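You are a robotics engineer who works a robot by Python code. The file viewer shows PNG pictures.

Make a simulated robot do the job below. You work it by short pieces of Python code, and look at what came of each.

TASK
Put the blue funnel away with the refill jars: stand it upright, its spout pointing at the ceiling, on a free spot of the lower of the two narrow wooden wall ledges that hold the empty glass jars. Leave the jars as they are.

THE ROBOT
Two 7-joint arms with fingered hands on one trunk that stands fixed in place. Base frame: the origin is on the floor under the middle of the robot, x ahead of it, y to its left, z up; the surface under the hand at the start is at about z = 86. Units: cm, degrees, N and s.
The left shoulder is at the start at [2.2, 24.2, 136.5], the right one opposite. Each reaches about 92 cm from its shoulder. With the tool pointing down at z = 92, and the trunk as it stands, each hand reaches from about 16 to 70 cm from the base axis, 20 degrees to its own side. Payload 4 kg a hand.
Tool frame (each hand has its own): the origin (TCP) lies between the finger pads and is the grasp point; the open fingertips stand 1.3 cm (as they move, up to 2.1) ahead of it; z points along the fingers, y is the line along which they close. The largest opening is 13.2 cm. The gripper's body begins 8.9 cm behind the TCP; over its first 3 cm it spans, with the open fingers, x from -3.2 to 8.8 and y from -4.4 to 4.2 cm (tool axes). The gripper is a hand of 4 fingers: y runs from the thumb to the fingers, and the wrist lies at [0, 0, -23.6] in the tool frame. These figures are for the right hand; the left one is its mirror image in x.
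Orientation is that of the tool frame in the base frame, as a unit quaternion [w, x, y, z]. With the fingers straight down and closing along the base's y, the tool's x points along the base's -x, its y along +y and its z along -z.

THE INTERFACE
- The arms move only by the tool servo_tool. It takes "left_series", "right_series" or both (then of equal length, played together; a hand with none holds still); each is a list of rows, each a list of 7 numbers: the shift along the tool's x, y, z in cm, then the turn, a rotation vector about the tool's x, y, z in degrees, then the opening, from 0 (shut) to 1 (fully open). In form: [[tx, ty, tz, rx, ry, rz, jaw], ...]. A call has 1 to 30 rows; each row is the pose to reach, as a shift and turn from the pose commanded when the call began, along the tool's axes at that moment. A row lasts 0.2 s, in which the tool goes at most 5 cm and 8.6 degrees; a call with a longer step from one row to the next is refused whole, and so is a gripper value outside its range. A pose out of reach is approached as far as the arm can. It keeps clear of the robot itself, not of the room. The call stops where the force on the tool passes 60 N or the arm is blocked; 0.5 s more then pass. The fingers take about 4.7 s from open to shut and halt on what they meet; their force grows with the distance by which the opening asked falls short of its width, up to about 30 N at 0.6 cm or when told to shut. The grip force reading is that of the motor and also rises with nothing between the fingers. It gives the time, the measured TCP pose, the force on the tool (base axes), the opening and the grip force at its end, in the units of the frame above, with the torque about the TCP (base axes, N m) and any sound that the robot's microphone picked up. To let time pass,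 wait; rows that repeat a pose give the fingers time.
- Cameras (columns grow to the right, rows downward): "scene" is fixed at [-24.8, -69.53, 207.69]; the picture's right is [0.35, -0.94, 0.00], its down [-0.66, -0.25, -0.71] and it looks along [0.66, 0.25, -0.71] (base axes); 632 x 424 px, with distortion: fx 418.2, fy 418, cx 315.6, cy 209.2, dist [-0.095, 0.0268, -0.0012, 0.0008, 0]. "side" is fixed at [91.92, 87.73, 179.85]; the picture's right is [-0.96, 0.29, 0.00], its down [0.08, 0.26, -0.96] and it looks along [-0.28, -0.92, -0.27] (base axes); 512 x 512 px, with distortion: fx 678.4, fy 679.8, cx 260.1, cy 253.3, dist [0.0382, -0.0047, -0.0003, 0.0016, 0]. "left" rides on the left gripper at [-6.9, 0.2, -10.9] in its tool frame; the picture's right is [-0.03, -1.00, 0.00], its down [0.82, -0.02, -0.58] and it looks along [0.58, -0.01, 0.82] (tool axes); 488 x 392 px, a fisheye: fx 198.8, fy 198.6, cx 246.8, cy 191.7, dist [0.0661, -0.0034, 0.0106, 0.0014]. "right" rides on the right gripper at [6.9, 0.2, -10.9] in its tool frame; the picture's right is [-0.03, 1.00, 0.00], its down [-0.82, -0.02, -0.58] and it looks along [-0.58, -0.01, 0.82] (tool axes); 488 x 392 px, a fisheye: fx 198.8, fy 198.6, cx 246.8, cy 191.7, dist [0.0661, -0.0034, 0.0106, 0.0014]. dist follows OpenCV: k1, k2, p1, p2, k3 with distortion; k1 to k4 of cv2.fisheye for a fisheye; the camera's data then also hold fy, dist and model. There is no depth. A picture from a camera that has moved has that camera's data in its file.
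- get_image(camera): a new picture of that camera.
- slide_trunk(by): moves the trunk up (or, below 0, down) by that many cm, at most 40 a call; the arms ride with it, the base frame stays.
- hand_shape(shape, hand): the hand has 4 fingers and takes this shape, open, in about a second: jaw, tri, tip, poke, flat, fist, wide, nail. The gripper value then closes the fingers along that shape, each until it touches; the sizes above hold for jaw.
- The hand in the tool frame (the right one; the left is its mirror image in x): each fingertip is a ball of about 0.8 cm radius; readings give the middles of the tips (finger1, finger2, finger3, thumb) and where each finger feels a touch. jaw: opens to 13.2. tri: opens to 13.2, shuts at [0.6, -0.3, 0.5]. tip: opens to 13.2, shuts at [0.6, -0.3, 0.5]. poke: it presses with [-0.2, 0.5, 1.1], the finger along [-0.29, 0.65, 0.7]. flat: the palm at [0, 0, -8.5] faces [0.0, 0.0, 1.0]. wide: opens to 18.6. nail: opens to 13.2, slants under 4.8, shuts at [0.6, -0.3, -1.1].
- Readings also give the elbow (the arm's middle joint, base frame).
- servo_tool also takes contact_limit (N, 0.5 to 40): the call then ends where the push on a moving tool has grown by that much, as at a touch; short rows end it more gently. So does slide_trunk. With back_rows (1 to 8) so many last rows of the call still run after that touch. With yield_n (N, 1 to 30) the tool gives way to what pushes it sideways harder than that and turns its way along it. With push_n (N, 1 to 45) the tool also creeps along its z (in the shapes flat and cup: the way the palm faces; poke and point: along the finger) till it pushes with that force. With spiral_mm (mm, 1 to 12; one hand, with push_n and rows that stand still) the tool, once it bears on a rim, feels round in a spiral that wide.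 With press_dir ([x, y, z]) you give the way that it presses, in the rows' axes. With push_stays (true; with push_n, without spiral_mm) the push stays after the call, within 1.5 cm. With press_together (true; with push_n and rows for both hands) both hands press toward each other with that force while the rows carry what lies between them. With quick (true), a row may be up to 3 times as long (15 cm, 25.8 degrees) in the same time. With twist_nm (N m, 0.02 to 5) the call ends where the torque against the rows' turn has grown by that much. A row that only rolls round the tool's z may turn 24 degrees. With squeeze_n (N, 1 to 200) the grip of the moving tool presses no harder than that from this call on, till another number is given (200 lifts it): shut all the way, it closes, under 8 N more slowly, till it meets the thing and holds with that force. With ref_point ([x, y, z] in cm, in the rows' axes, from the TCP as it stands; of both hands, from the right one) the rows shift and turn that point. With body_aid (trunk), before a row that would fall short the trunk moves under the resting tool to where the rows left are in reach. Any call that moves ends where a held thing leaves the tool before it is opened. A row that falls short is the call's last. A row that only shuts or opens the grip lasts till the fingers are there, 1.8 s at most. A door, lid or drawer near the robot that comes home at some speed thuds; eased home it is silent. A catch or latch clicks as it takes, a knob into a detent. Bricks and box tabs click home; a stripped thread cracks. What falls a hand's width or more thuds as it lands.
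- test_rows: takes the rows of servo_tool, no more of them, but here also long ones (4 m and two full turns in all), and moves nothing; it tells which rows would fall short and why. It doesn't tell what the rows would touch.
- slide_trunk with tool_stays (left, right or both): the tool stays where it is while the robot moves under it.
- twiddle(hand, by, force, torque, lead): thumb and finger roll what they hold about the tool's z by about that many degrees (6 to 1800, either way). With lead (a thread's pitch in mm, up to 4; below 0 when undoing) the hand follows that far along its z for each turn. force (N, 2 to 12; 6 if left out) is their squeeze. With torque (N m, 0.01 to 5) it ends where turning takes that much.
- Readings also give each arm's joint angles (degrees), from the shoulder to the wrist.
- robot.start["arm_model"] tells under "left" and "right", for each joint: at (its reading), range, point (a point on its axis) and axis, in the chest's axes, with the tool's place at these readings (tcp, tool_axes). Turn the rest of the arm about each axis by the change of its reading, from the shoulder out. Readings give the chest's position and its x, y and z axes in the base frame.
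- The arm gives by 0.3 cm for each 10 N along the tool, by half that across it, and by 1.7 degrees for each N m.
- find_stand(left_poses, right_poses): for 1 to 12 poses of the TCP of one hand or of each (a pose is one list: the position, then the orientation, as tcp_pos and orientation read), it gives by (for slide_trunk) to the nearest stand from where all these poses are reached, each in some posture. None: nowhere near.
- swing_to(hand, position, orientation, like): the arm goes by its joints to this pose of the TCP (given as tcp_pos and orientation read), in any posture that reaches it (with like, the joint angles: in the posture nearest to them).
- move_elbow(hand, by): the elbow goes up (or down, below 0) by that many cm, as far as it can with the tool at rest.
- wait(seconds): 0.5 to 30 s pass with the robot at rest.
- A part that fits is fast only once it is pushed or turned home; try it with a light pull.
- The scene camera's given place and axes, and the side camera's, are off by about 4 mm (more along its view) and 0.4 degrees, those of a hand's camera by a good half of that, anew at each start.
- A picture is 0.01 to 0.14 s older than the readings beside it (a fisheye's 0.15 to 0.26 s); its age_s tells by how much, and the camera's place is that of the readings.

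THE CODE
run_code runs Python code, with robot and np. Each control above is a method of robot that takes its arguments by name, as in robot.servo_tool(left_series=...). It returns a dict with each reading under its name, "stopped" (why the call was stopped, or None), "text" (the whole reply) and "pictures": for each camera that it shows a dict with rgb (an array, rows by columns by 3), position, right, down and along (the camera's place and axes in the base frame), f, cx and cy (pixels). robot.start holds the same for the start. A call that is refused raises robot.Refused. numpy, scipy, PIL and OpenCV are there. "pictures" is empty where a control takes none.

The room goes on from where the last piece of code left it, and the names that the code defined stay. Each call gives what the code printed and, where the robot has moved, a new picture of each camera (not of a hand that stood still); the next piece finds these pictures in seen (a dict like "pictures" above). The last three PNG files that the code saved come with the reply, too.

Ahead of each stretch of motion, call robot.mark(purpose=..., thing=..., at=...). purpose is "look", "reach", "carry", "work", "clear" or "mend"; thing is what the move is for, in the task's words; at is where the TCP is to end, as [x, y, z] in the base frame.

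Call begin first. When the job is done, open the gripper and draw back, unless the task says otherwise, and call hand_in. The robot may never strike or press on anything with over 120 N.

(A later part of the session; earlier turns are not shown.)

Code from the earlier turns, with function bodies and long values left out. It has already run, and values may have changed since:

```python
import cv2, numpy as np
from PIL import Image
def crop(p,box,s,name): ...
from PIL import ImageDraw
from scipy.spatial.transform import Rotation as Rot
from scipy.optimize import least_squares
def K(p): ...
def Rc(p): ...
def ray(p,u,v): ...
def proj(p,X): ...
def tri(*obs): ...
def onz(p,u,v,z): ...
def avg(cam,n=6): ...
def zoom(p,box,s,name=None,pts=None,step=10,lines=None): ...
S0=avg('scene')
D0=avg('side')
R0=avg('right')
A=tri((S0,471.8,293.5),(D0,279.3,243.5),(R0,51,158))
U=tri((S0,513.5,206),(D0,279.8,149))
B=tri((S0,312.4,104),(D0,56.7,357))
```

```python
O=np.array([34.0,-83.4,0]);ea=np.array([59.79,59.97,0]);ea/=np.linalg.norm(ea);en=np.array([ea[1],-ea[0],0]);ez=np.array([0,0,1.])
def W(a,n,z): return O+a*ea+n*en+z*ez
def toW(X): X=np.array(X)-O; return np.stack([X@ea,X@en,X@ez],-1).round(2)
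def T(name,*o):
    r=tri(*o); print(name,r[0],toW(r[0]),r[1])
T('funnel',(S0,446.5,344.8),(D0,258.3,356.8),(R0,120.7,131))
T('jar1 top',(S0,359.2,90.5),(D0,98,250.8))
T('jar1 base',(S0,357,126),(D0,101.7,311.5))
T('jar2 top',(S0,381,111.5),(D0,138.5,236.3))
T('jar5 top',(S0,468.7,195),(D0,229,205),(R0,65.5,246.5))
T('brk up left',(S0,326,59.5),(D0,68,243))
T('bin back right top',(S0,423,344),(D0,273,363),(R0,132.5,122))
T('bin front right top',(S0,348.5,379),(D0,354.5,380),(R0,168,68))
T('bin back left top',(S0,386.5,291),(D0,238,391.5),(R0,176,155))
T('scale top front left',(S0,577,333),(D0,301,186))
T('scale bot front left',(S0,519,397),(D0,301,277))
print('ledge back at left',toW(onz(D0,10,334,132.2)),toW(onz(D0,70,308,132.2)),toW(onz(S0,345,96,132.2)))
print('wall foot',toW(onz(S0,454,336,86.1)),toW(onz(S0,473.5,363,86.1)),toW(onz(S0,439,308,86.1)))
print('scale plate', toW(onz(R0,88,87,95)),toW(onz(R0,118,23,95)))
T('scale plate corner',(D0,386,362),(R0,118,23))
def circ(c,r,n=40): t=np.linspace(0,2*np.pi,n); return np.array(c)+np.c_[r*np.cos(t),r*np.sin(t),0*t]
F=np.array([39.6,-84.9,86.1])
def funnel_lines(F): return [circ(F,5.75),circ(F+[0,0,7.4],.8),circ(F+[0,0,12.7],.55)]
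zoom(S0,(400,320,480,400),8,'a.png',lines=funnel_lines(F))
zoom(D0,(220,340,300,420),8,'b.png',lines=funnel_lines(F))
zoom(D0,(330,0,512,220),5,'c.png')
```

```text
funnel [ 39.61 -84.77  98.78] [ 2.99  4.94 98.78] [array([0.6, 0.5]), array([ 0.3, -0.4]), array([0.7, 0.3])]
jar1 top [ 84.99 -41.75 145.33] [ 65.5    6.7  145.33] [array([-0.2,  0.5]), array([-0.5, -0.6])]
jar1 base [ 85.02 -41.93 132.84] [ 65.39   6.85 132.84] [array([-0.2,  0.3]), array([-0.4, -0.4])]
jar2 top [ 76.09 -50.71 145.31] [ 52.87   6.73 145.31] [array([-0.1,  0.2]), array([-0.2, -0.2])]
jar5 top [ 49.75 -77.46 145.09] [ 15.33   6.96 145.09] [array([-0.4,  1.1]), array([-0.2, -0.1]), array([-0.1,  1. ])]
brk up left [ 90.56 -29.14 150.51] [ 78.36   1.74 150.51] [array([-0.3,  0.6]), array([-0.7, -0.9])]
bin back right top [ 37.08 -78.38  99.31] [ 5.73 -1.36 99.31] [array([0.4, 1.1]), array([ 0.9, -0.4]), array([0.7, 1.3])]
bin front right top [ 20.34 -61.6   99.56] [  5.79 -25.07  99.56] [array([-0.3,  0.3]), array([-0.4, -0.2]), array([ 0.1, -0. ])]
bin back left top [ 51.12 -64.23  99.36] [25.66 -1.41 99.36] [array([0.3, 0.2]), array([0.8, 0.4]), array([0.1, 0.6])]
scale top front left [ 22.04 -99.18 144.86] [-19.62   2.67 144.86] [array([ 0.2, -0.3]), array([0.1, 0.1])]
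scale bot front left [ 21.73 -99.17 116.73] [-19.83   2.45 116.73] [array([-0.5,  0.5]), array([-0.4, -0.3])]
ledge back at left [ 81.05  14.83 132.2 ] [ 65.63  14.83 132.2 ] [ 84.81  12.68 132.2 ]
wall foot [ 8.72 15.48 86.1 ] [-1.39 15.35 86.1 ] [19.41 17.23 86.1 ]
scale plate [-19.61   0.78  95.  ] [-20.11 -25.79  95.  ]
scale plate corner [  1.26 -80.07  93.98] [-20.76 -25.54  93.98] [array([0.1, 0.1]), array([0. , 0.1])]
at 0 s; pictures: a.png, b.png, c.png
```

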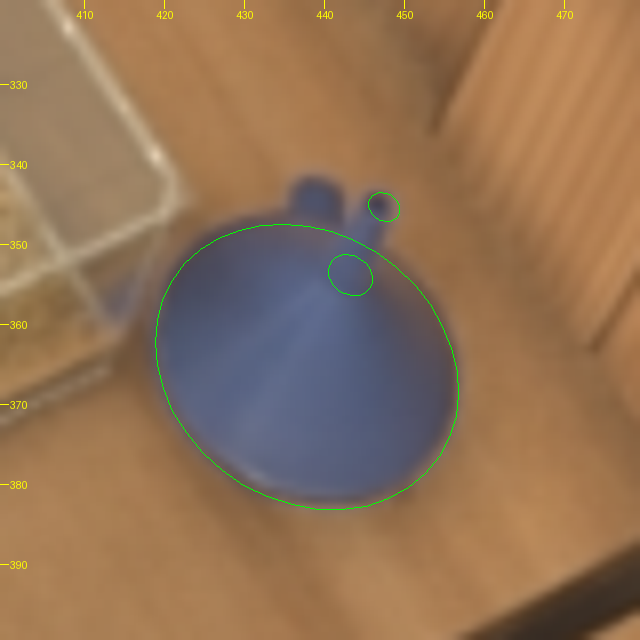

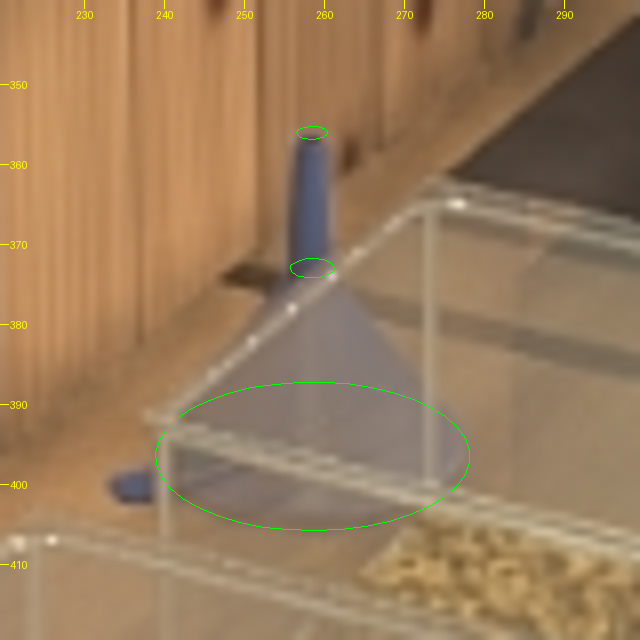

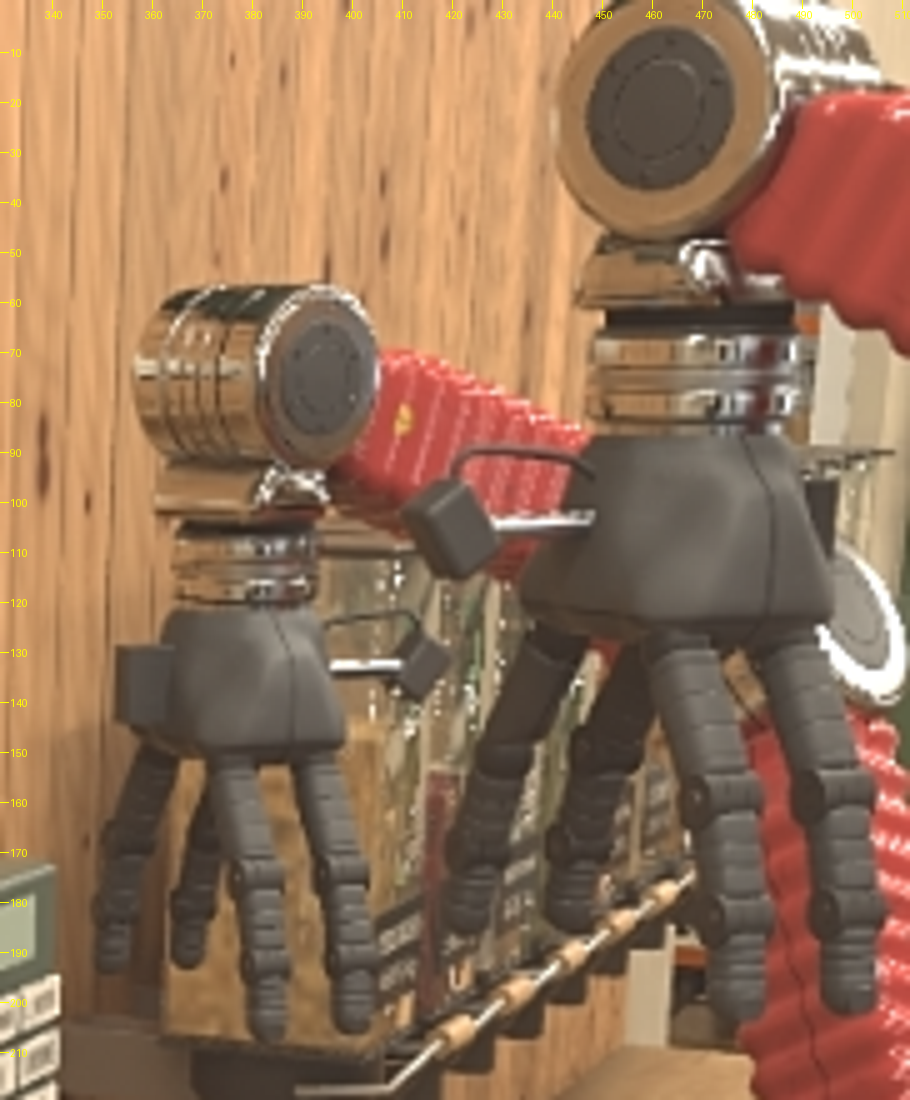

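```python
AM=robot.start['arm_model']['right']
q0=np.array(AM['at']);PT=np.array(AM['point']);AX=np.array(AM['axis']);AX/=np.linalg.norm(AX,axis=1)[:,None];RG=np.array(AM['range'])
CP=np.array(robot.start['chest position']);CA=np.array(robot.start['chest axes']).T
def fk(q,dz=0):
    R=np.eye(3);t=np.zeros(3);pts=[]
    for i in range(7):
        pts.append(R@PT[i]+t)
        Ri=Rot.from_rotvec(AX[i]*np.radians(q[i]-q0[i])).as_matrix()
        t=R@(PT[i]-Ri@PT[i])+t;R=R@Ri
    c=CP+[0,0,dz]
    return CA@(R@np.array(AM['tcp'])+t)+c, CA@R@np.array(AM['tool_axes']).T, np.array(pts)@CA.T+c
print(fk(q0))
for e in [2,5,10,15,20,25,30,40]:
    q=q0.copy();q[3]=e;pp=fk(q)[2];print(e,np.linalg.norm(pp[5]-pp[1]).round(2))
def ori(az,pitch,camup=True):
    a,p=np.radians([az,pitch]); z=np.array([np.cos(a)*np.cos(p),np.sin(a)*np.cos(p),-np.sin(p)])
    x=np.array([np.cos(a)*np.sin(p),np.sin(a)*np.sin(p),np.cos(p)])*(1 if camup else -1)
    return np.c_[x,np.cross(z,x),z]
def quat(R): q=Rot.from_matrix(R).as_quat(); return [q[3],q[0],q[1],q[2]]
def mat(q): return Rot.from_quat([q[1],q[2],q[3],q[0]]).as_matrix()
for a,n in [(76.3,6),(77,6.3),(78,6.5)]:
  for az in [-6,-14,-20,-26]:
    for cu in [True,False]:
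        R=ori(az,4,cu);p=W(a,n,142.3)-0.5*R[:,2]
        r=robot.find_stand(right_poses=[list(p)+quat(R)])
        print(a,n,az,cu,p.round(1),r['text'][:150])
```

```text
(array([ 28.810626, -37.267466, 154.060474]), array([[-9.99980940e-01,  2.20249000e-03,  1.50006000e-03],
       [ 2.20096000e-03,  9.99999570e-01,  3.98040000e-04],
       [-1.50063000e-03,  3.83400000e-04, -1.00008131e+00]]), array([[  2.197837, -17.070403, 136.592194],
       [  2.196399, -24.260403, 136.591475],
       [  0.543499, -30.720883, 144.845105],
       [ -0.540211, -45.042671, 165.234048],
       [  8.677764, -43.79508 , 170.908062],
       [ 28.776753, -37.279783, 177.692382],
       [ 28.791103, -37.279245, 172.191884]]))
2 68.1
5 68.2
10 68.28
15 68.22
20 68.04
25 67.73
30 67.28
40 66.02
76.3 6 -6 True [ 91.6 -33.6 142.3] by: None
76.3 6 -6 False [ 91.6 -33.6 142.3] by: None
76.3 6 -14 True [ 91.6 -33.5 142.3] by: None
76.3 6 -14 False [ 91.6 -33.5 142.3] by: None
76.3 6 -20 True [ 91.7 -33.4 142.3] by: None
76.3 6 -20 False [ 91.7 -33.4 142.3] by: None
76.3 6 -26 True [ 91.7 -33.4 142.3] by: None
76.3 6 -26 False [ 91.7 -33.4 142.3] by: None
77 6.3 -6 True [ 92.3 -33.3 142.3] by: None
77 6.3 -6 False [ 92.3 -33.3 142.3] by: None
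77 6.3 -14 True [ 92.3 -33.2 142.3] by: None
77 6.3 -14 False [ 92.3 -33.2 142.3] by: None
77 6.3 -20 True [ 92.4 -33.1 142.3] by: None
77 6.3 -20 False [ 92.4 -33.1 142.3] by: None
77 6.3 -26 True [ 92.4 -33.1 142.3] by: None
77 6.3 -26 False [ 92.4 -33.1 142.3] by: None
78 6.5 -6 True [ 93.2 -32.7 142.3] by: None
78 6.5 -6 False [ 93.2 -32.7 142.3] by: None
78 6.5 -14 True [ 93.2 -32.6 142.3] by: None
78 6.5 -14 False [ 93.2 -32.6 142.3] by: None
78 6.5 -20 True [ 93.2 -32.6 142.3] by: None
78 6.5 -20 False [ 93.2 -32.6 142.3] by: None
78 6.5 -26 True [ 93.2 -32.5 142.3] by: None
78 6.5 -26 False [ 93.2 -32.5 142.3] by: None
at 0 s; pictures: scene, side
```

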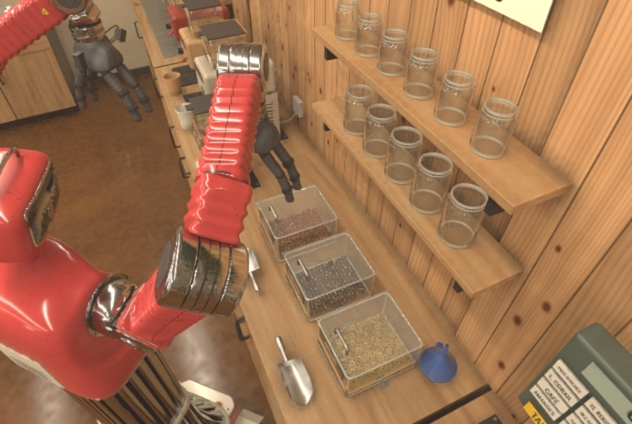

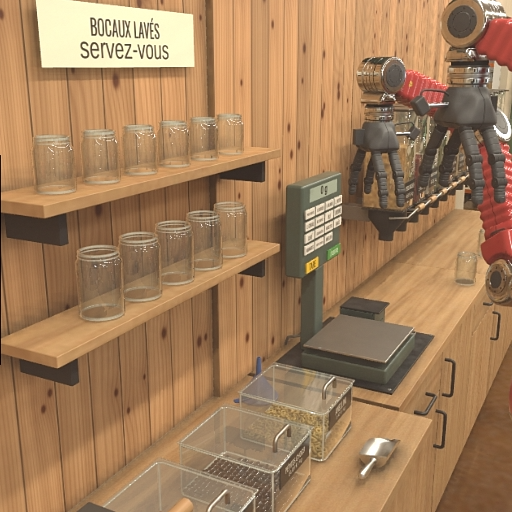

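```python
for x in [86,88,89,90,91]:
    R=ori(-6,0,True);p=np.array([x,-33.3,142.3])
    print(x,robot.find_stand(right_poses=[list(p)+quat(R)])['text'])
Rcur=mat(robot.start['right_orientation']);pcur=np.array(robot.start['right_tcp_pos'])
def row(p0,R0_,p,R,j): return list(R0_.T@(p-p0))+list(np.degrees(Rot.from_matrix(R0_.T@R).as_rotvec()))+[j]
R=ori(-8,0,False)
rows=[row(pcur,Rcur,np.array([x,-33.3,142.3]),R,1) for x in [70,80,85,87,88,89,90,91,92]]
print(robot.test_rows(right_series=rows)['text'])
zoom(S0,(425,170,535,305),9,'a.png',lines=[circ(W(15.2,6.95,132.5),4.2),circ(W(15.2,6.95,145.2),3.9),circ(W(4.7,7.5,132.2),5.65)])
zoom(S0,(425,170,535,305),9,'b.png')
```

```text
86 by: 0.0
88 by: 0.0
89 by: 0.0
90 by: None
91 by: None
right hand would fall short: row 1, 2, 3, 4, 5, 6, 7, 8, 9 (row 1: joint 1, 7 at its end (1 is at the shoulder); short by 2.8 cm and 6.0 degrees; another posture of the arm reaches the last pose; with body_aid the robot looks for a place from which the rows are in reach)
right fingertips at the last pose, as now bent (base frame): [[93.6, -26.0, 140.7], [93.6, -26.0, 144.3], [91.5, -40.6, 144.3], [91.5, -40.7, 140.7]]
at 0 s; pictures: scene, side, a.png, b.png
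```

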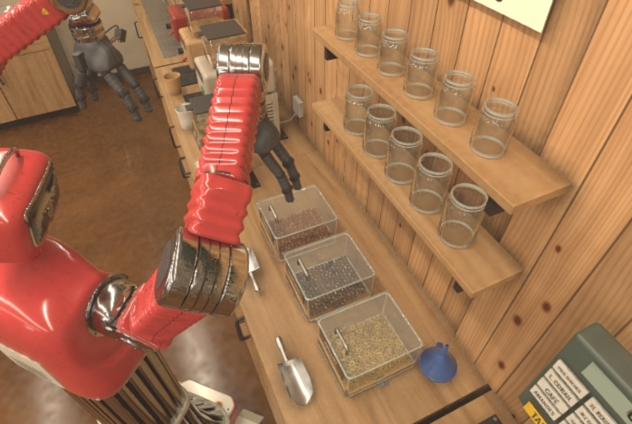

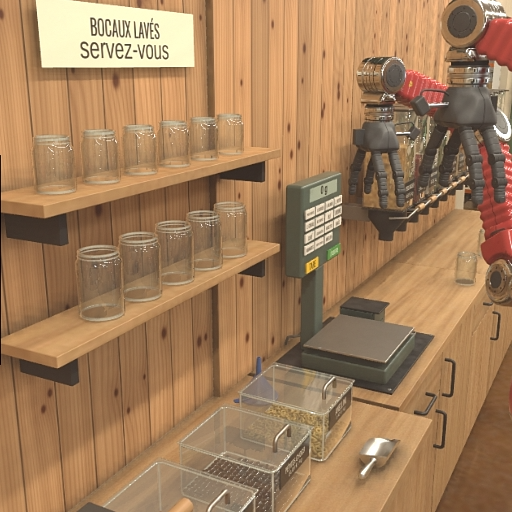

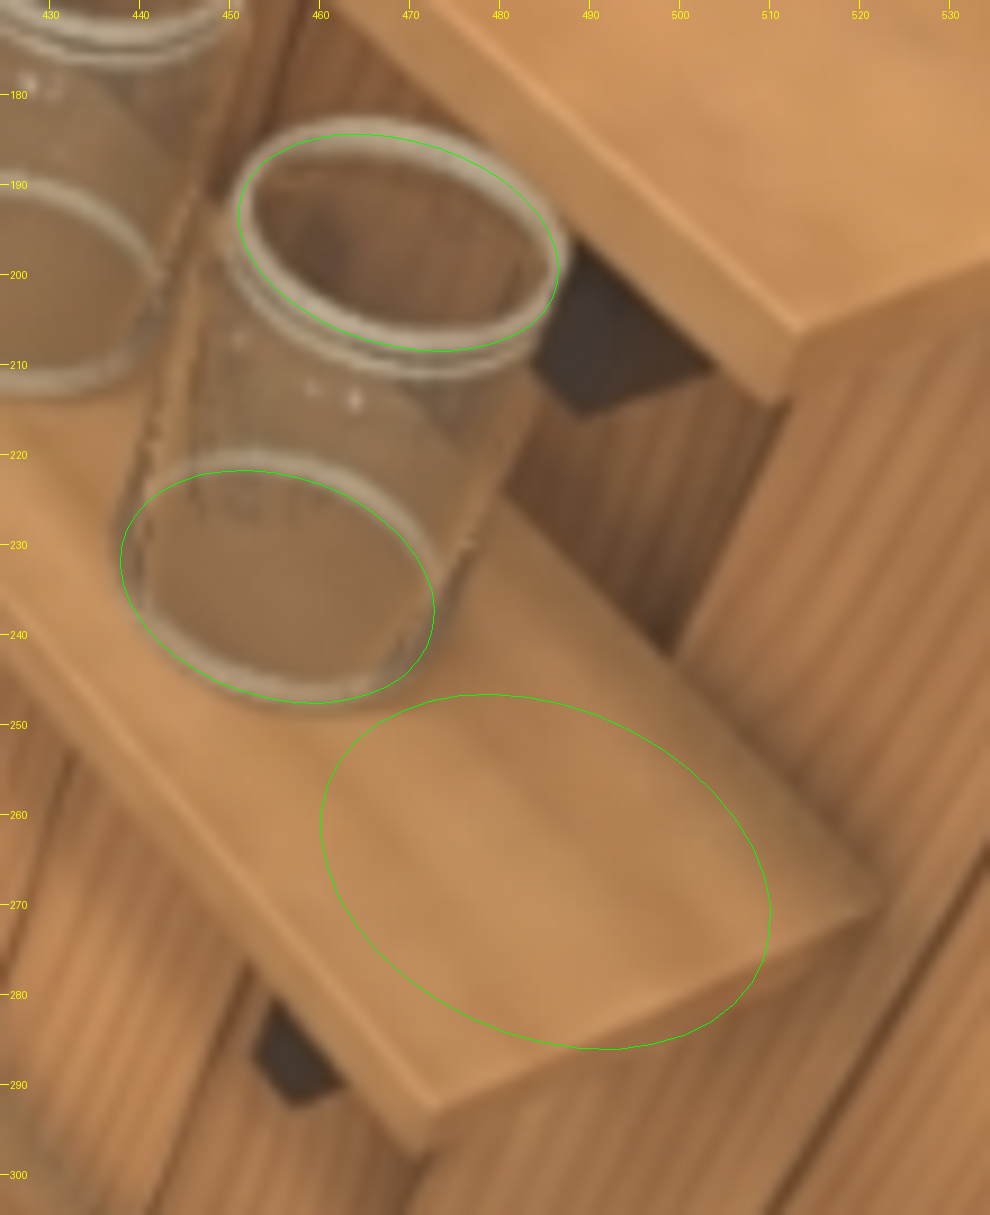

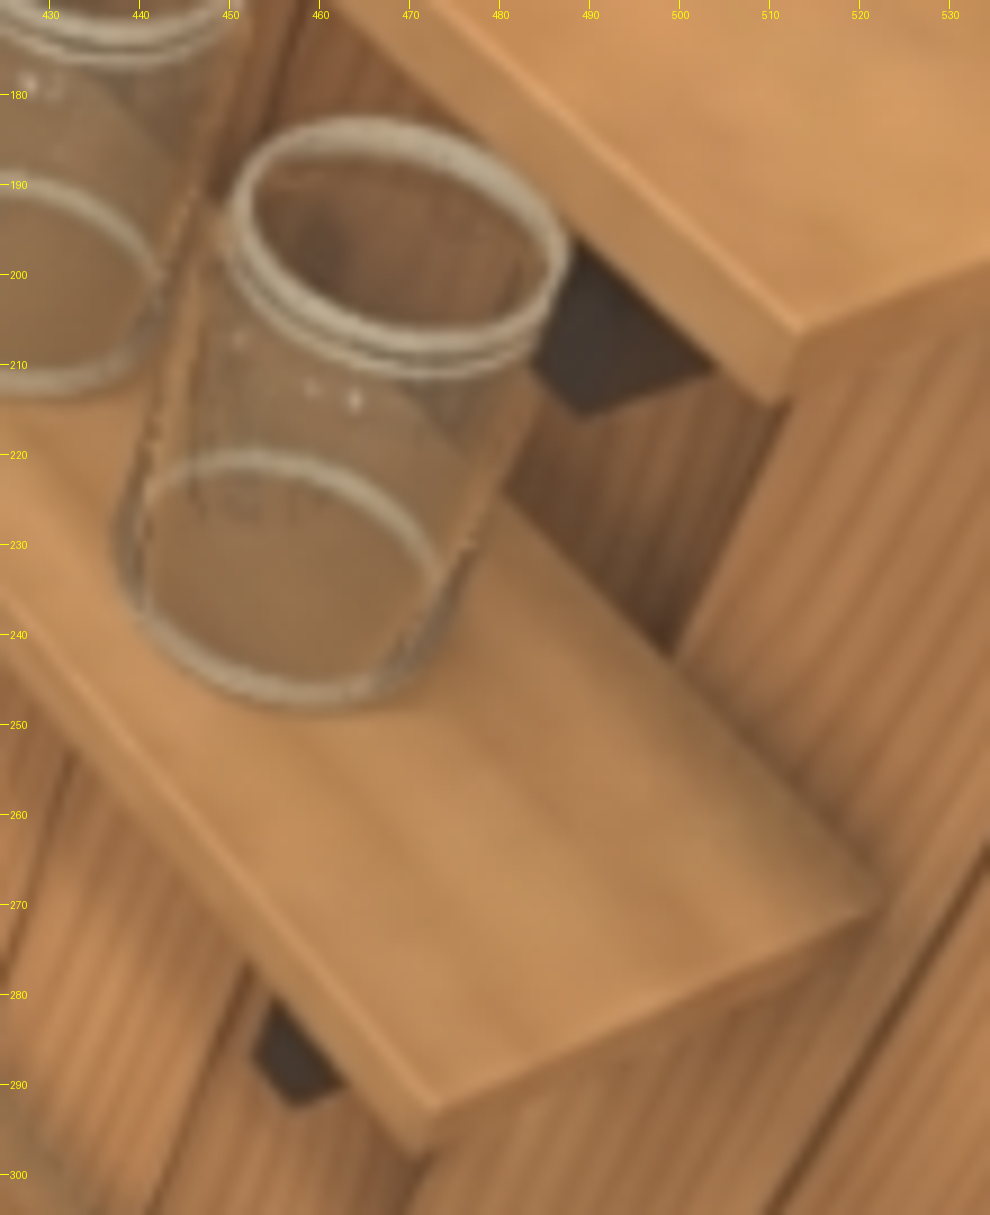

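```python
from scipy.spatial.transform import Slerp
def ik(p,R,qs,dz=0,w=0.002):
    def f(q):
        P_,R_,_=fk(q,dz); return np.r_[P_-p,np.degrees(Rot.from_matrix(R.T@R_).as_rotvec())*0.5,w*(q-qs)]
    r=least_squares(f,np.clip(qs,RG[:,0]+1.1,RG[:,1]-1.1),bounds=(RG[:,0]+1,RG[:,1]-1)); return r.x,np.linalg.norm(r.fun[:6])
SP=np.array([39.6,-84.85,96.1])
rng=np.random.default_rng(0)
for cu in [True,False]:
    Rg=ori(-7,5,cu);pg=SP-0.5*Rg[:,2]
    print('camup',cu)
    for i in range(6):
        qs=q0 if i==0 else rng.uniform(RG[:,0],RG[:,1])
        q,e=ik(pg,Rg,qs,-15)
        if e<.2: print(q.round(0),toW(fk(q,-15)[2][3]))
    up=np.array([0,0,15.])
    pre=pg-8*Rg[:,2]
    for sgn in ([1,-1] if cu else [0]):
        rows=[]
        Rd=ori(-7,5,False)
        for s in np.linspace(0,1,13)[1:]:
            R=Slerp([0,1],Rot.from_matrix([Rcur,Rd]))(s).as_matrix()@Rot.from_euler('z',180*sgn*s,degrees=True).as_matrix()
            rows.append(row(pcur,Rcur,pcur+(pre+up+[0,0,14]-pcur)*s,R,1))
        rows+= [row(pcur,Rcur,pre+up,Rg,1),row(pcur,Rcur,pg+up,Rg,1)]
        print(sgn,robot.test_rows(right_series=rows)['text'])
```

```text
camup True
[ -33.   90.  -27.   53. -107.  -58.  -49.] [ -4.49 -38.17 119.06]
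[  80.   90. -139.   53.   72.   58.  131.] [ -4.62 -38.31 118.96]
[   9.   42.   69.   53.  -92.   67. -171.] [  4.3  -42.64  97.86]
[   8.   43.   68.   53.  -90.   66. -171.] [  3.92 -42.85  97.92]
[-23.  59.  37.  53. -25.  44. 171.] [ -5.81 -45.43 105.22]
[   8.   43.   68.   53.  -91.   67. -171.] [  4.01 -42.8   97.91]
1 right hand would fall short: row 12 (row 12: the arm is stretched; short by 3.7 cm and 273.0 degrees; another posture of the arm reaches the last pose; with body_aid the robot looks for a place from which the rows are in reach)
right fingertips at the last pose, as now bent (base frame): [[38.9, -92.2, 113.1], [38.6, -92.2, 109.5], [40.4, -77.5, 109.5], [40.8, -77.5, 113.1]]
-1 right hand would fall short: row 14 (row 14: joint 1, 7 at its end (1 is at the shoulder); short by 1.8 cm and 0.0 degrees; another posture of the arm reaches the last pose; with body_aid the robot looks for a place from which the rows are in reach)
right fingertips at the last pose, as now bent (base frame): [[38.9, -92.2, 113.1], [38.6, -92.2, 109.5], [40.4, -77.5, 109.5], [40.8, -77.5, 113.1]]
camup False
[ -33.   90.  -27.   53. -107.  -58.  131.] [ -4.48 -38.16 119.07]
[-12.  52.  47.  53. -52.  50.   2.] [ -2.96 -45.36 101.58]
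[   7.   43.   67.   53.   91.  -66. -171.] [  3.74 -42.93  97.97]
0 every row is in reach
right fingertips at the last pose, as now bent (base frame): [[40.4, -77.5, 109.5], [40.8, -77.5, 113.1], [38.9, -92.2, 113.1], [38.6, -92.2, 109.5]]
at 0 s; pictures: scene, side
```

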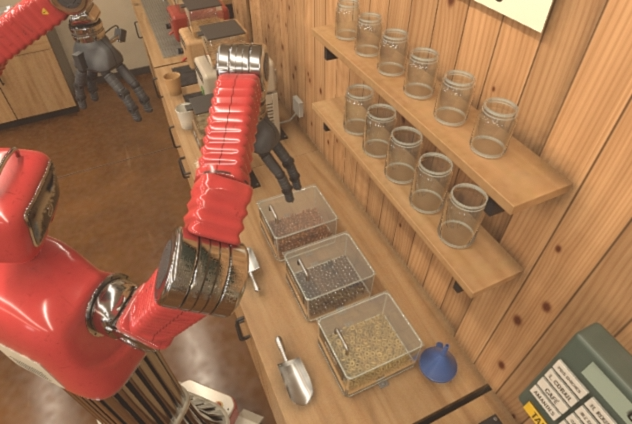

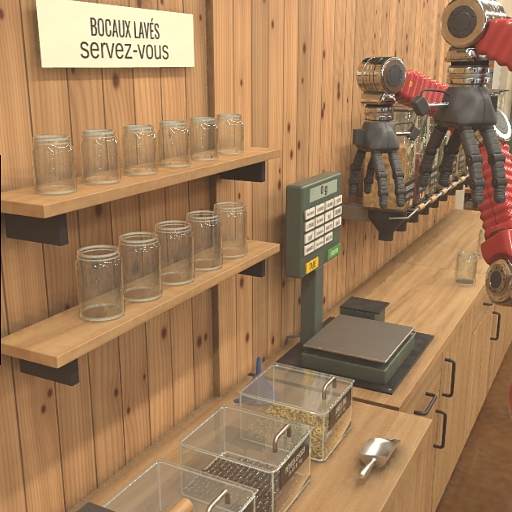

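```python
Rg=ori(-7,5,False);pg=SP-0.5*Rg[:,2];pre=pg-8*Rg[:,2]
base=[]
for s in np.linspace(0,1,7)[1:]:
    R=Slerp([0,1],Rot.from_matrix([Rcur,Rg]))(s).as_matrix()
    base.append(row(pcur,Rcur,pcur+(pre+up+[0,0,14]-pcur)*s,R,1))
base+=[row(pcur,Rcur,pg+up,Rg,1),row(pcur,Rcur,pg+up+[0,0,17],Rg,1),row(pcur,Rcur,W(3,-12,138),Rg,1)]
for az in [-10,-14,-18,-22]:
    R=ori(az,5,False);dn=np.array([0,0,-7.])
    rows=base+[row(pcur,Rcur,W(*w)-.5*R[:,2]+dn,R,1) for w in [(76.6,-12,144),(76.6,0,144),(76.6,3,144),(76.6,5,144),(76.6,6,144),(76.6,6,142.2),(77.2,7,142.2)]]
    print(az,len(base),robot.test_rows(right_series=rows)['text'].split('\n')[0])
R=ori(-25,5,False)
rows=base+[row(pcur,Rcur,W(*w)-.5*R[:,2]+up,R,1) for w in [(4,-12,144),(4.5,7,144),(4.5,7,142.2)]]
print(robot.test_rows(right_series=rows)['text'].split('\n')[0])
zoom(D0,(0,225,140,385),7,'a.png',lines=[circ(W(65.45,6.8,132.4),4.5),circ(W(65.45,6.8,143.5),4.5),circ(W(76.8,6.3,132.2),5.65),[W(60,0,132.2),W(84.7,0,132.2),W(84.7,14.5,132.2)]])
```

```text
-10 9 right hand would fall short: row 10, 11, 12, 13, 14, 15, 16 (row 10: joint 1, 2 at its end (1 is at the shoulder); short by 3.0 cm and 0.0 degrees; another posture of the arm reaches the last pose; with body_aid the robot looks for a place from which the rows are in reach)
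-14 9 right hand would fall short: row 10, 11, 12, 13, 14, 15, 16 (row 10: joint 1, 2 at its end (1 is at the shoulder); short by 4.3 cm and 0.0 degrees; another posture of the arm reaches the last pose; with body_aid the robot looks for a place from which the rows are in reach)
-18 9 right hand would fall short: row 10, 11, 12, 13, 14, 15, 16 (row 10: joint 1, 2 at its end (1 is at the shoulder); short by 5.5 cm and 1.0 degrees; no clear posture reaches the last pose from here; with body_aid the robot looks for a place from which the rows are in reach)
-22 9 right hand would fall short: row 10, 11, 12, 13, 14, 15, 16 (row 10: joint 1, 2 at its end (1 is at the shoulder); short by 6.8 cm and 2.0 degrees; no clear posture reaches the last pose from here; with body_aid the robot looks for a place from which the rows are in reach)
every row is in reach
at 0 s; pictures: scene, side, a.png
```

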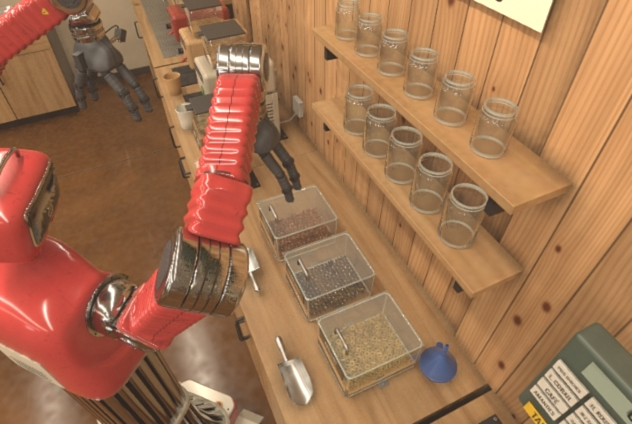

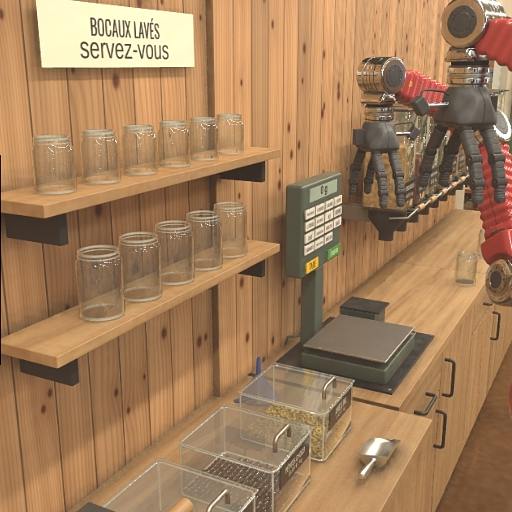

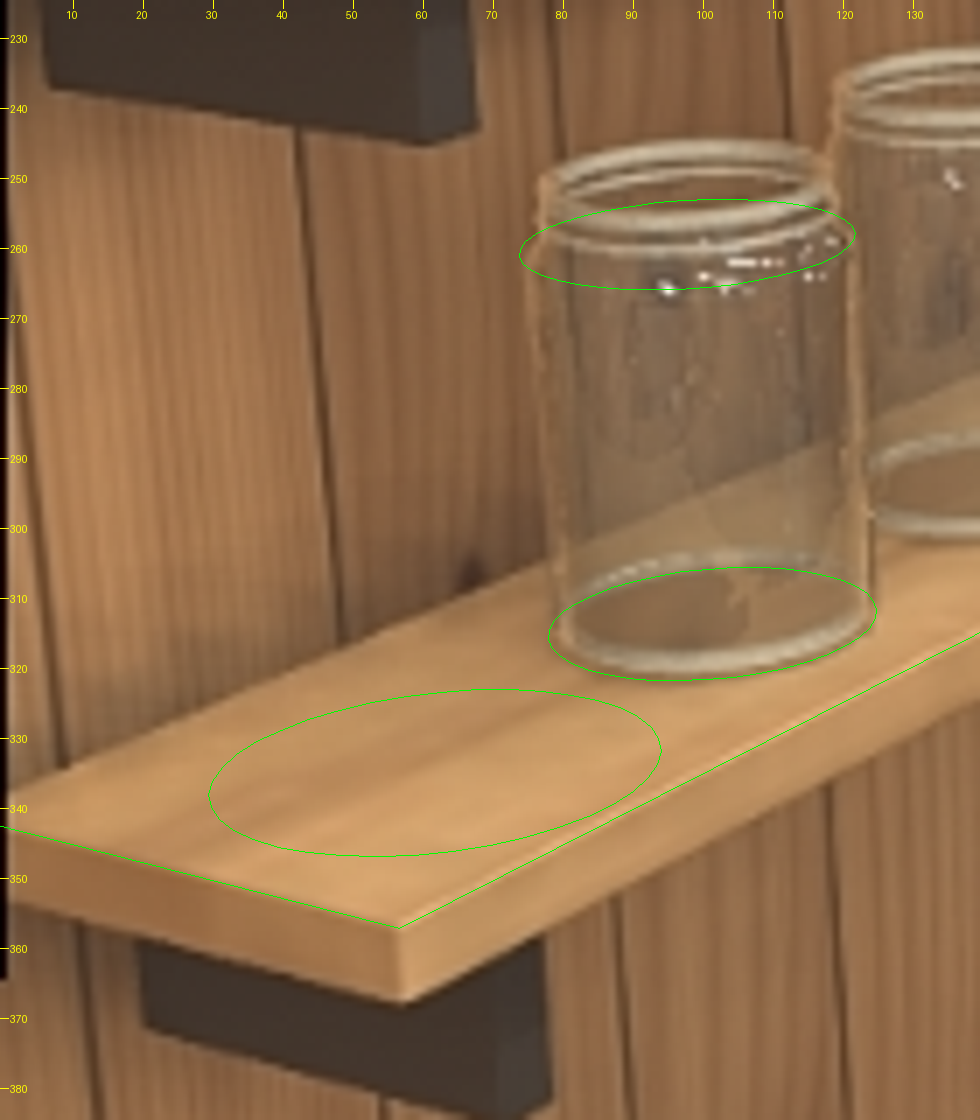

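```python
from scipy.interpolate import CubicSpline, PchipInterpolator
def state(r):
    global pcur,Rcur,last
    last=r;pcur=np.array(r['right_tcp_pos']);Rcur=mat(r['right_orientation'])
    print('stopped',r['stopped']);print('\n'.join(l for l in r['text'].split('\n') if not l.startswith('left')));print('W',toW(pcur),'elbow',toW(r['right_elbow']))
def ease(n): s=np.arange(1,n+1)/n; return s*s*(3-2*s)
Rg=ori(-6,5,False);pg=SP-0.5*Rg[:,2]
P1=pg-8*Rg[:,2]+[0,0,5]
robot.mark(purpose='reach',thing='blue funnel',at=list(pg))
state(robot.slide_trunk(by=-15))
def bez(pts,s):
    pts=[np.array(p,float) for p in pts]
    while len(pts)>1: pts=[a+(b-a)*s for a,b in zip(pts,pts[1:])]
    return pts[0]
sl=Slerp([0,1],Rot.from_matrix([Rcur,Rg]))
ctrl=[pcur,(pcur+P1)/2+[-1,-8,5],P1]
rows=[row(pcur,Rcur,bez(ctrl,s),sl(s).as_matrix(),1-0.7*min(1,s*1.2)) for s in ease(24)]
print(np.array([toW(bez(ctrl,s)) for s in np.linspace(0,1,6)]))
print(robot.test_rows(right_series=rows)['text'])
```

```text
stopped None
time: 2.4
right_tcp_pos: [28.89, -37.22, 139.02]
right_orientation: [0.0, 0.001, 1.0, 0.001]
right_force: [0.8, -0.2, -0.8]
right_wrist_torque: [-0.02, 0.02, -0.01]
right_opening: 13.19
right_gripper_force: 0.1
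right_shape: jaw
right_fingertips: [[1.74, 7.38, 0.45], [-1.85, 7.37, 0.53], [-1.82, -7.36, 0.53], [1.72, -7.45, 0.48]]
right_joint angles: [17.6, 146.8, 12.0, 95.7, -29.0, 105.9, 103.8]
right_elbow: [-1.42, -42.99, 151.3]
trunk travel left (down, up): [-44.1, 31.5]
chest position: [1.32, 0.02, 121.4]
chest axes: [[0.9986, -0.0002, -0.052], [0.0002, 1.0, -0.0002], [0.052, 0.0002, 0.9986]]
W [ 29.1  -36.22 139.02] elbow [  3.61 -53.61 151.3 ]
[[ 29.1  -36.22 139.02]
 [ 20.76 -27.72 133.18]
 [ 13.44 -20.   126.55]
 [  7.14 -13.08 119.11]
 [  1.87  -6.94 110.88]
 [ -2.39  -1.6  101.84]]
every row is in reach
right fingertips at the last pose, as now bent (base frame): [[32.3, -76.7, 100.0], [32.6, -76.7, 103.6], [31.0, -91.5, 103.6], [30.7, -91.4, 100.0]]
at 2 s; pictures: scene, right, left, side
```

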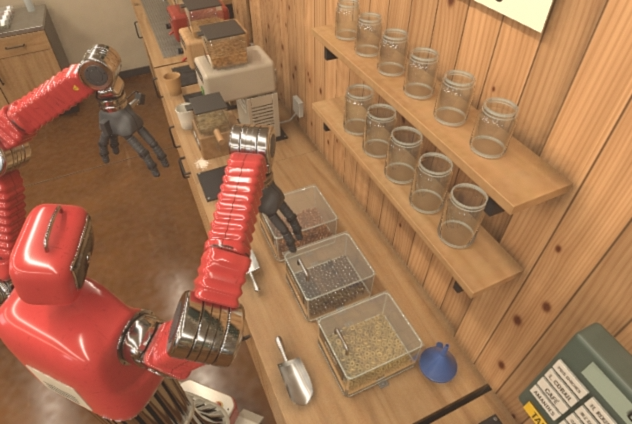

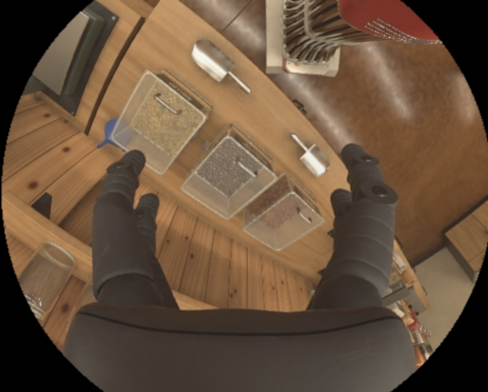

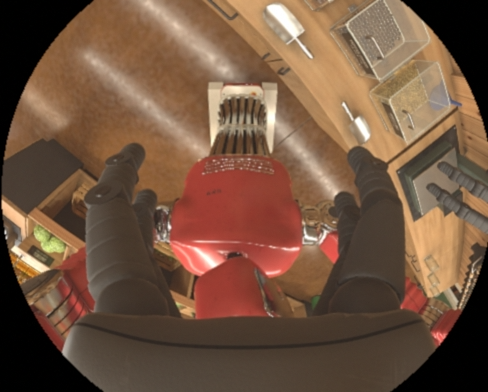

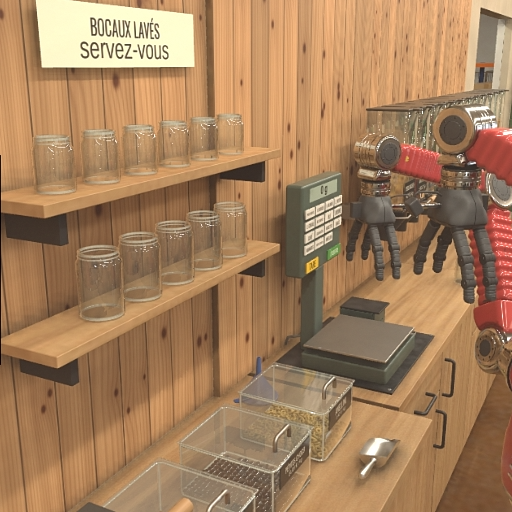

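```python
R1=avg('right')
state(robot.servo_tool(right_series=rows))
R2=avg('right');S2=avg('scene');D2=avg('side')
zoom(R2,(0,0,488,392),3,'a.png',lines=funnel_lines(F),step=20)
zoom(D2,(200,280,420,440),5,'b.png')
```

```text
stopped None
time: 8.1
right_tcp_pos: [31.23, -84.09, 101.62]
right_orientation: [0.675, 0.037, 0.736, -0.036]
right_force: [0.4, 0.4, -0.7]
right_wrist_torque: [-0.01, -0.03, 0.01]
right_opening: 3.93
right_gripper_force: 0.2
right_shape: jaw
right_fingertips: [[1.8, 2.79, 0.54], [-1.82, 2.76, 0.47], [-1.81, -2.81, 0.47], [1.83, -2.79, 0.5]]
right_joint angles: [147.2, 130.9, -115.7, 67.0, -46.6, 51.9, 8.7]
right_elbow: [-8.36, -53.17, 103.86]
right joints allow a turn about the tool's z of: [210.0, -190.0]
trunk travel left (down, up): [-44.1, 31.5]
chest position: [1.35, -0.01, 121.35]
chest axes: [[0.9986, -0.0002, -0.0525], [0.0002, 1.0, 0.0], [0.0525, -0.0001, 0.9986]]
W [ -2.44  -1.47 101.62] elbow [ -8.5  -51.34 103.86]
at 8 s; pictures: scene, right, side, a.png, b.png
```

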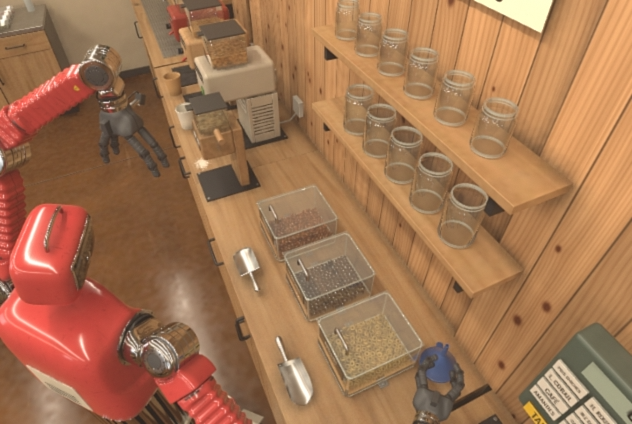

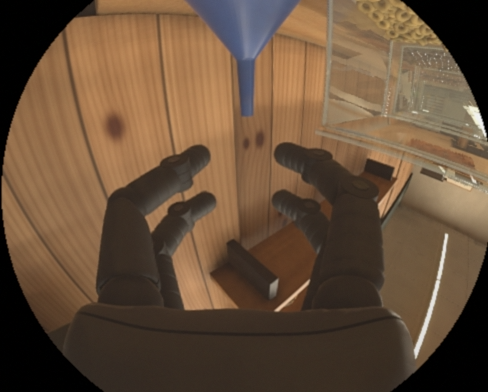

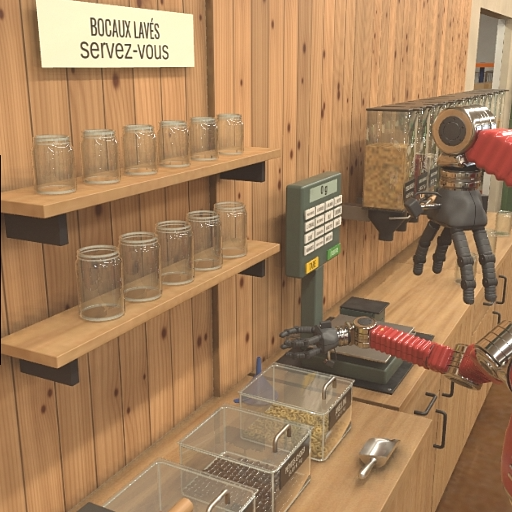

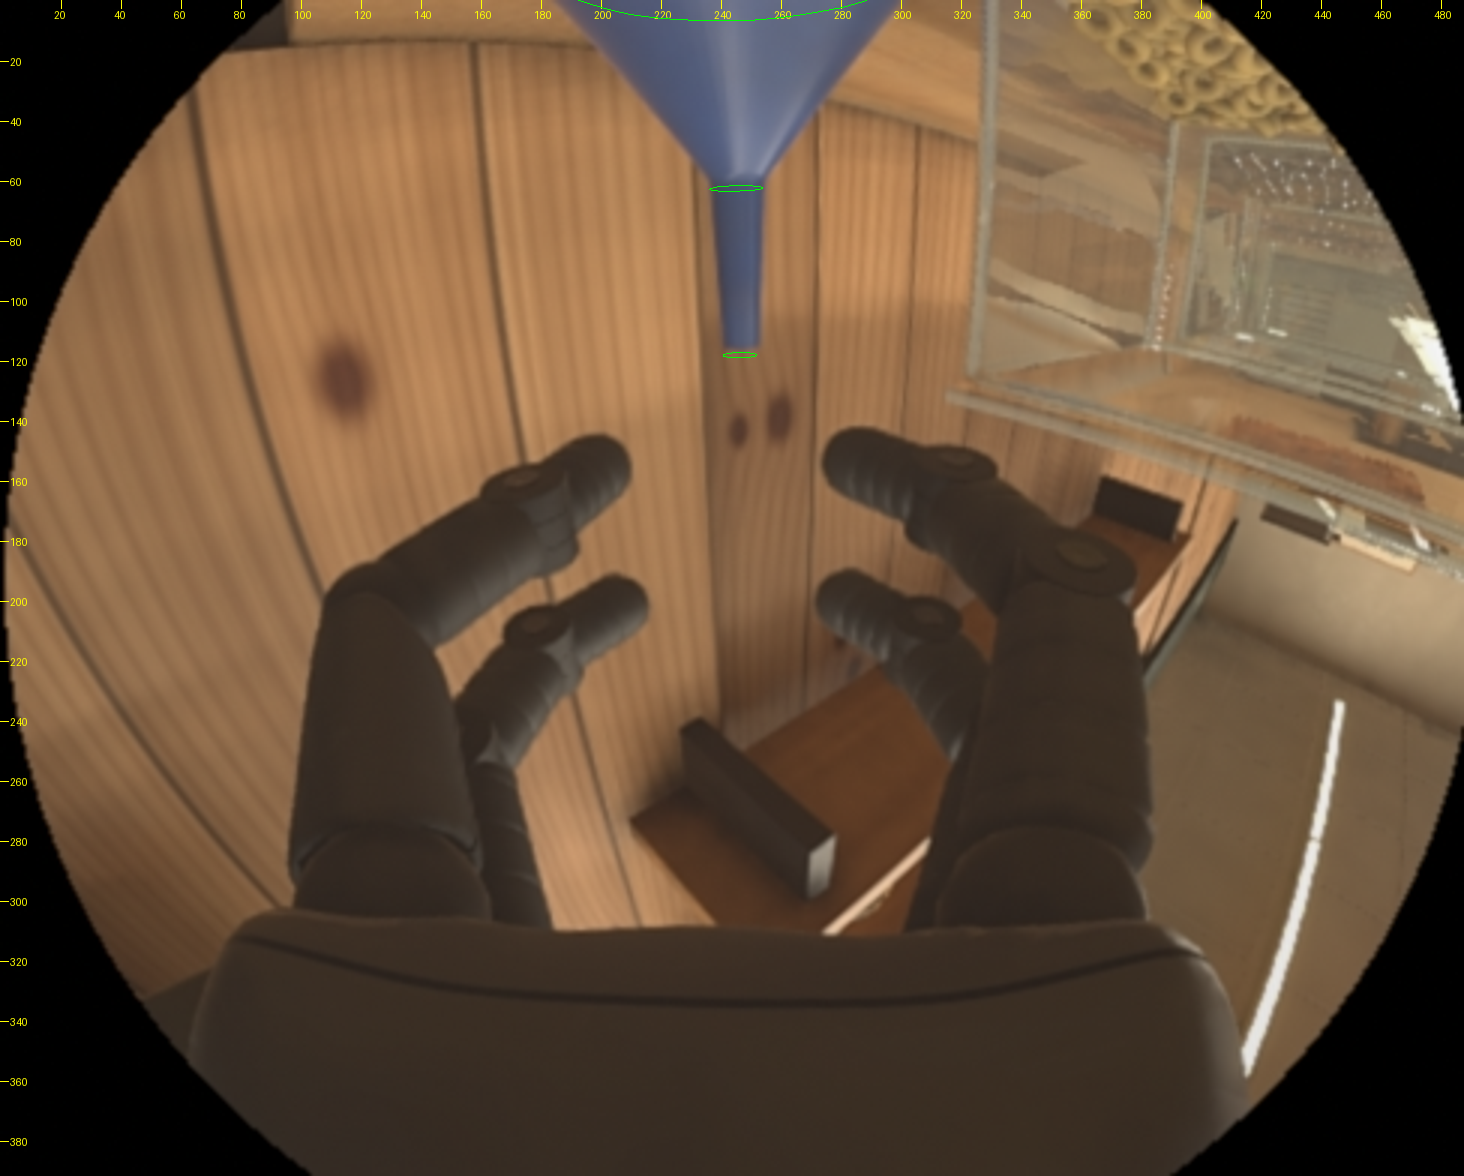

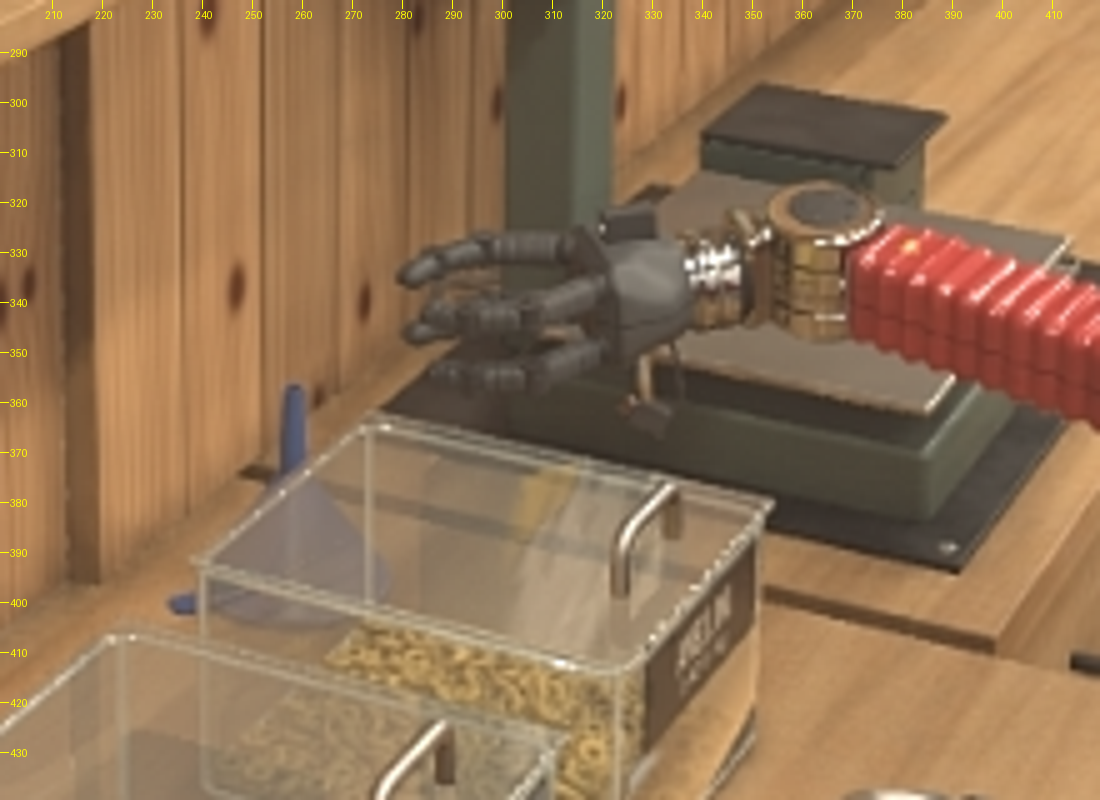

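```python
tips=pcur+np.array(last['right_fingertips'])@Rcur.T
def ball(p,c,r):
    d=c-np.array(p['position']);d/=np.linalg.norm(d);u=np.cross(d,[0,0,1]);u/=np.linalg.norm(u);v=np.cross(d,u);t=np.linspace(0,2*np.pi,30)
    return c+r*(np.outer(np.cos(t),u)+np.outer(np.sin(t),v))
zoom(S2,(400,330,480,420),11,'a.png',lines=[ball(S2,t,.8) for t in tips])
zoom(D2,(245,315,335,385),11,'b.png',lines=[ball(D2,t,.8) for t in tips])
zoom(R2,(170,40,340,230),6,'c.png',lines=[ball(R2,t,.8) for t in tips])
T('tip',(S0,446.5,344.8),(D0,258.3,356.8),(R0,120.7,131),(R2,246.7,114.8))
T('lid corner',(S0,423,344),(D0,273,363),(R0,132.5,122),(R2,315,132))
X=tri((S0,423,344),(D0,273,363),(R0,132.5,122),(R2,315,132))[0]
print('lid corner in grasp tool frame',Rg.T@(X-pg))
def ontool(p,u,v,x):
    o,d=ray(p,u,v);o=Rcur.T@(o-pcur);d=Rcur.T@d;return (o+d*(x-o[0])/d[0]).round(2)
print(ontool(R2,378,192,2.6),ontool(R2,332,155,2.6),ontool(R2,381,230,1.8))
```

```text
tip [ 39.64 -84.84  98.63] [ 2.96  5.01 98.63] [array([0.7, 0.7]), array([ 0.2, -0.1]), array([0.8, 0.3]), array([0. , 1.4])]
lid corner [ 37.07 -78.46  99.34] [ 5.67 -1.31 99.34] [array([0.7, 1.2]), array([ 0.8, -0.6]), array([0.5, 1.3]), array([ 2.2, -1.1])]
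lid corner in grasp tool frame [-2.9501602   6.0905379  -2.95434551]
[ 2.6   5.63 -4.85] [ 2.6   4.81 -1.32] [ 1.8   5.32 -6.24]
at 8 s; pictures: a.png, b.png, c.png
```

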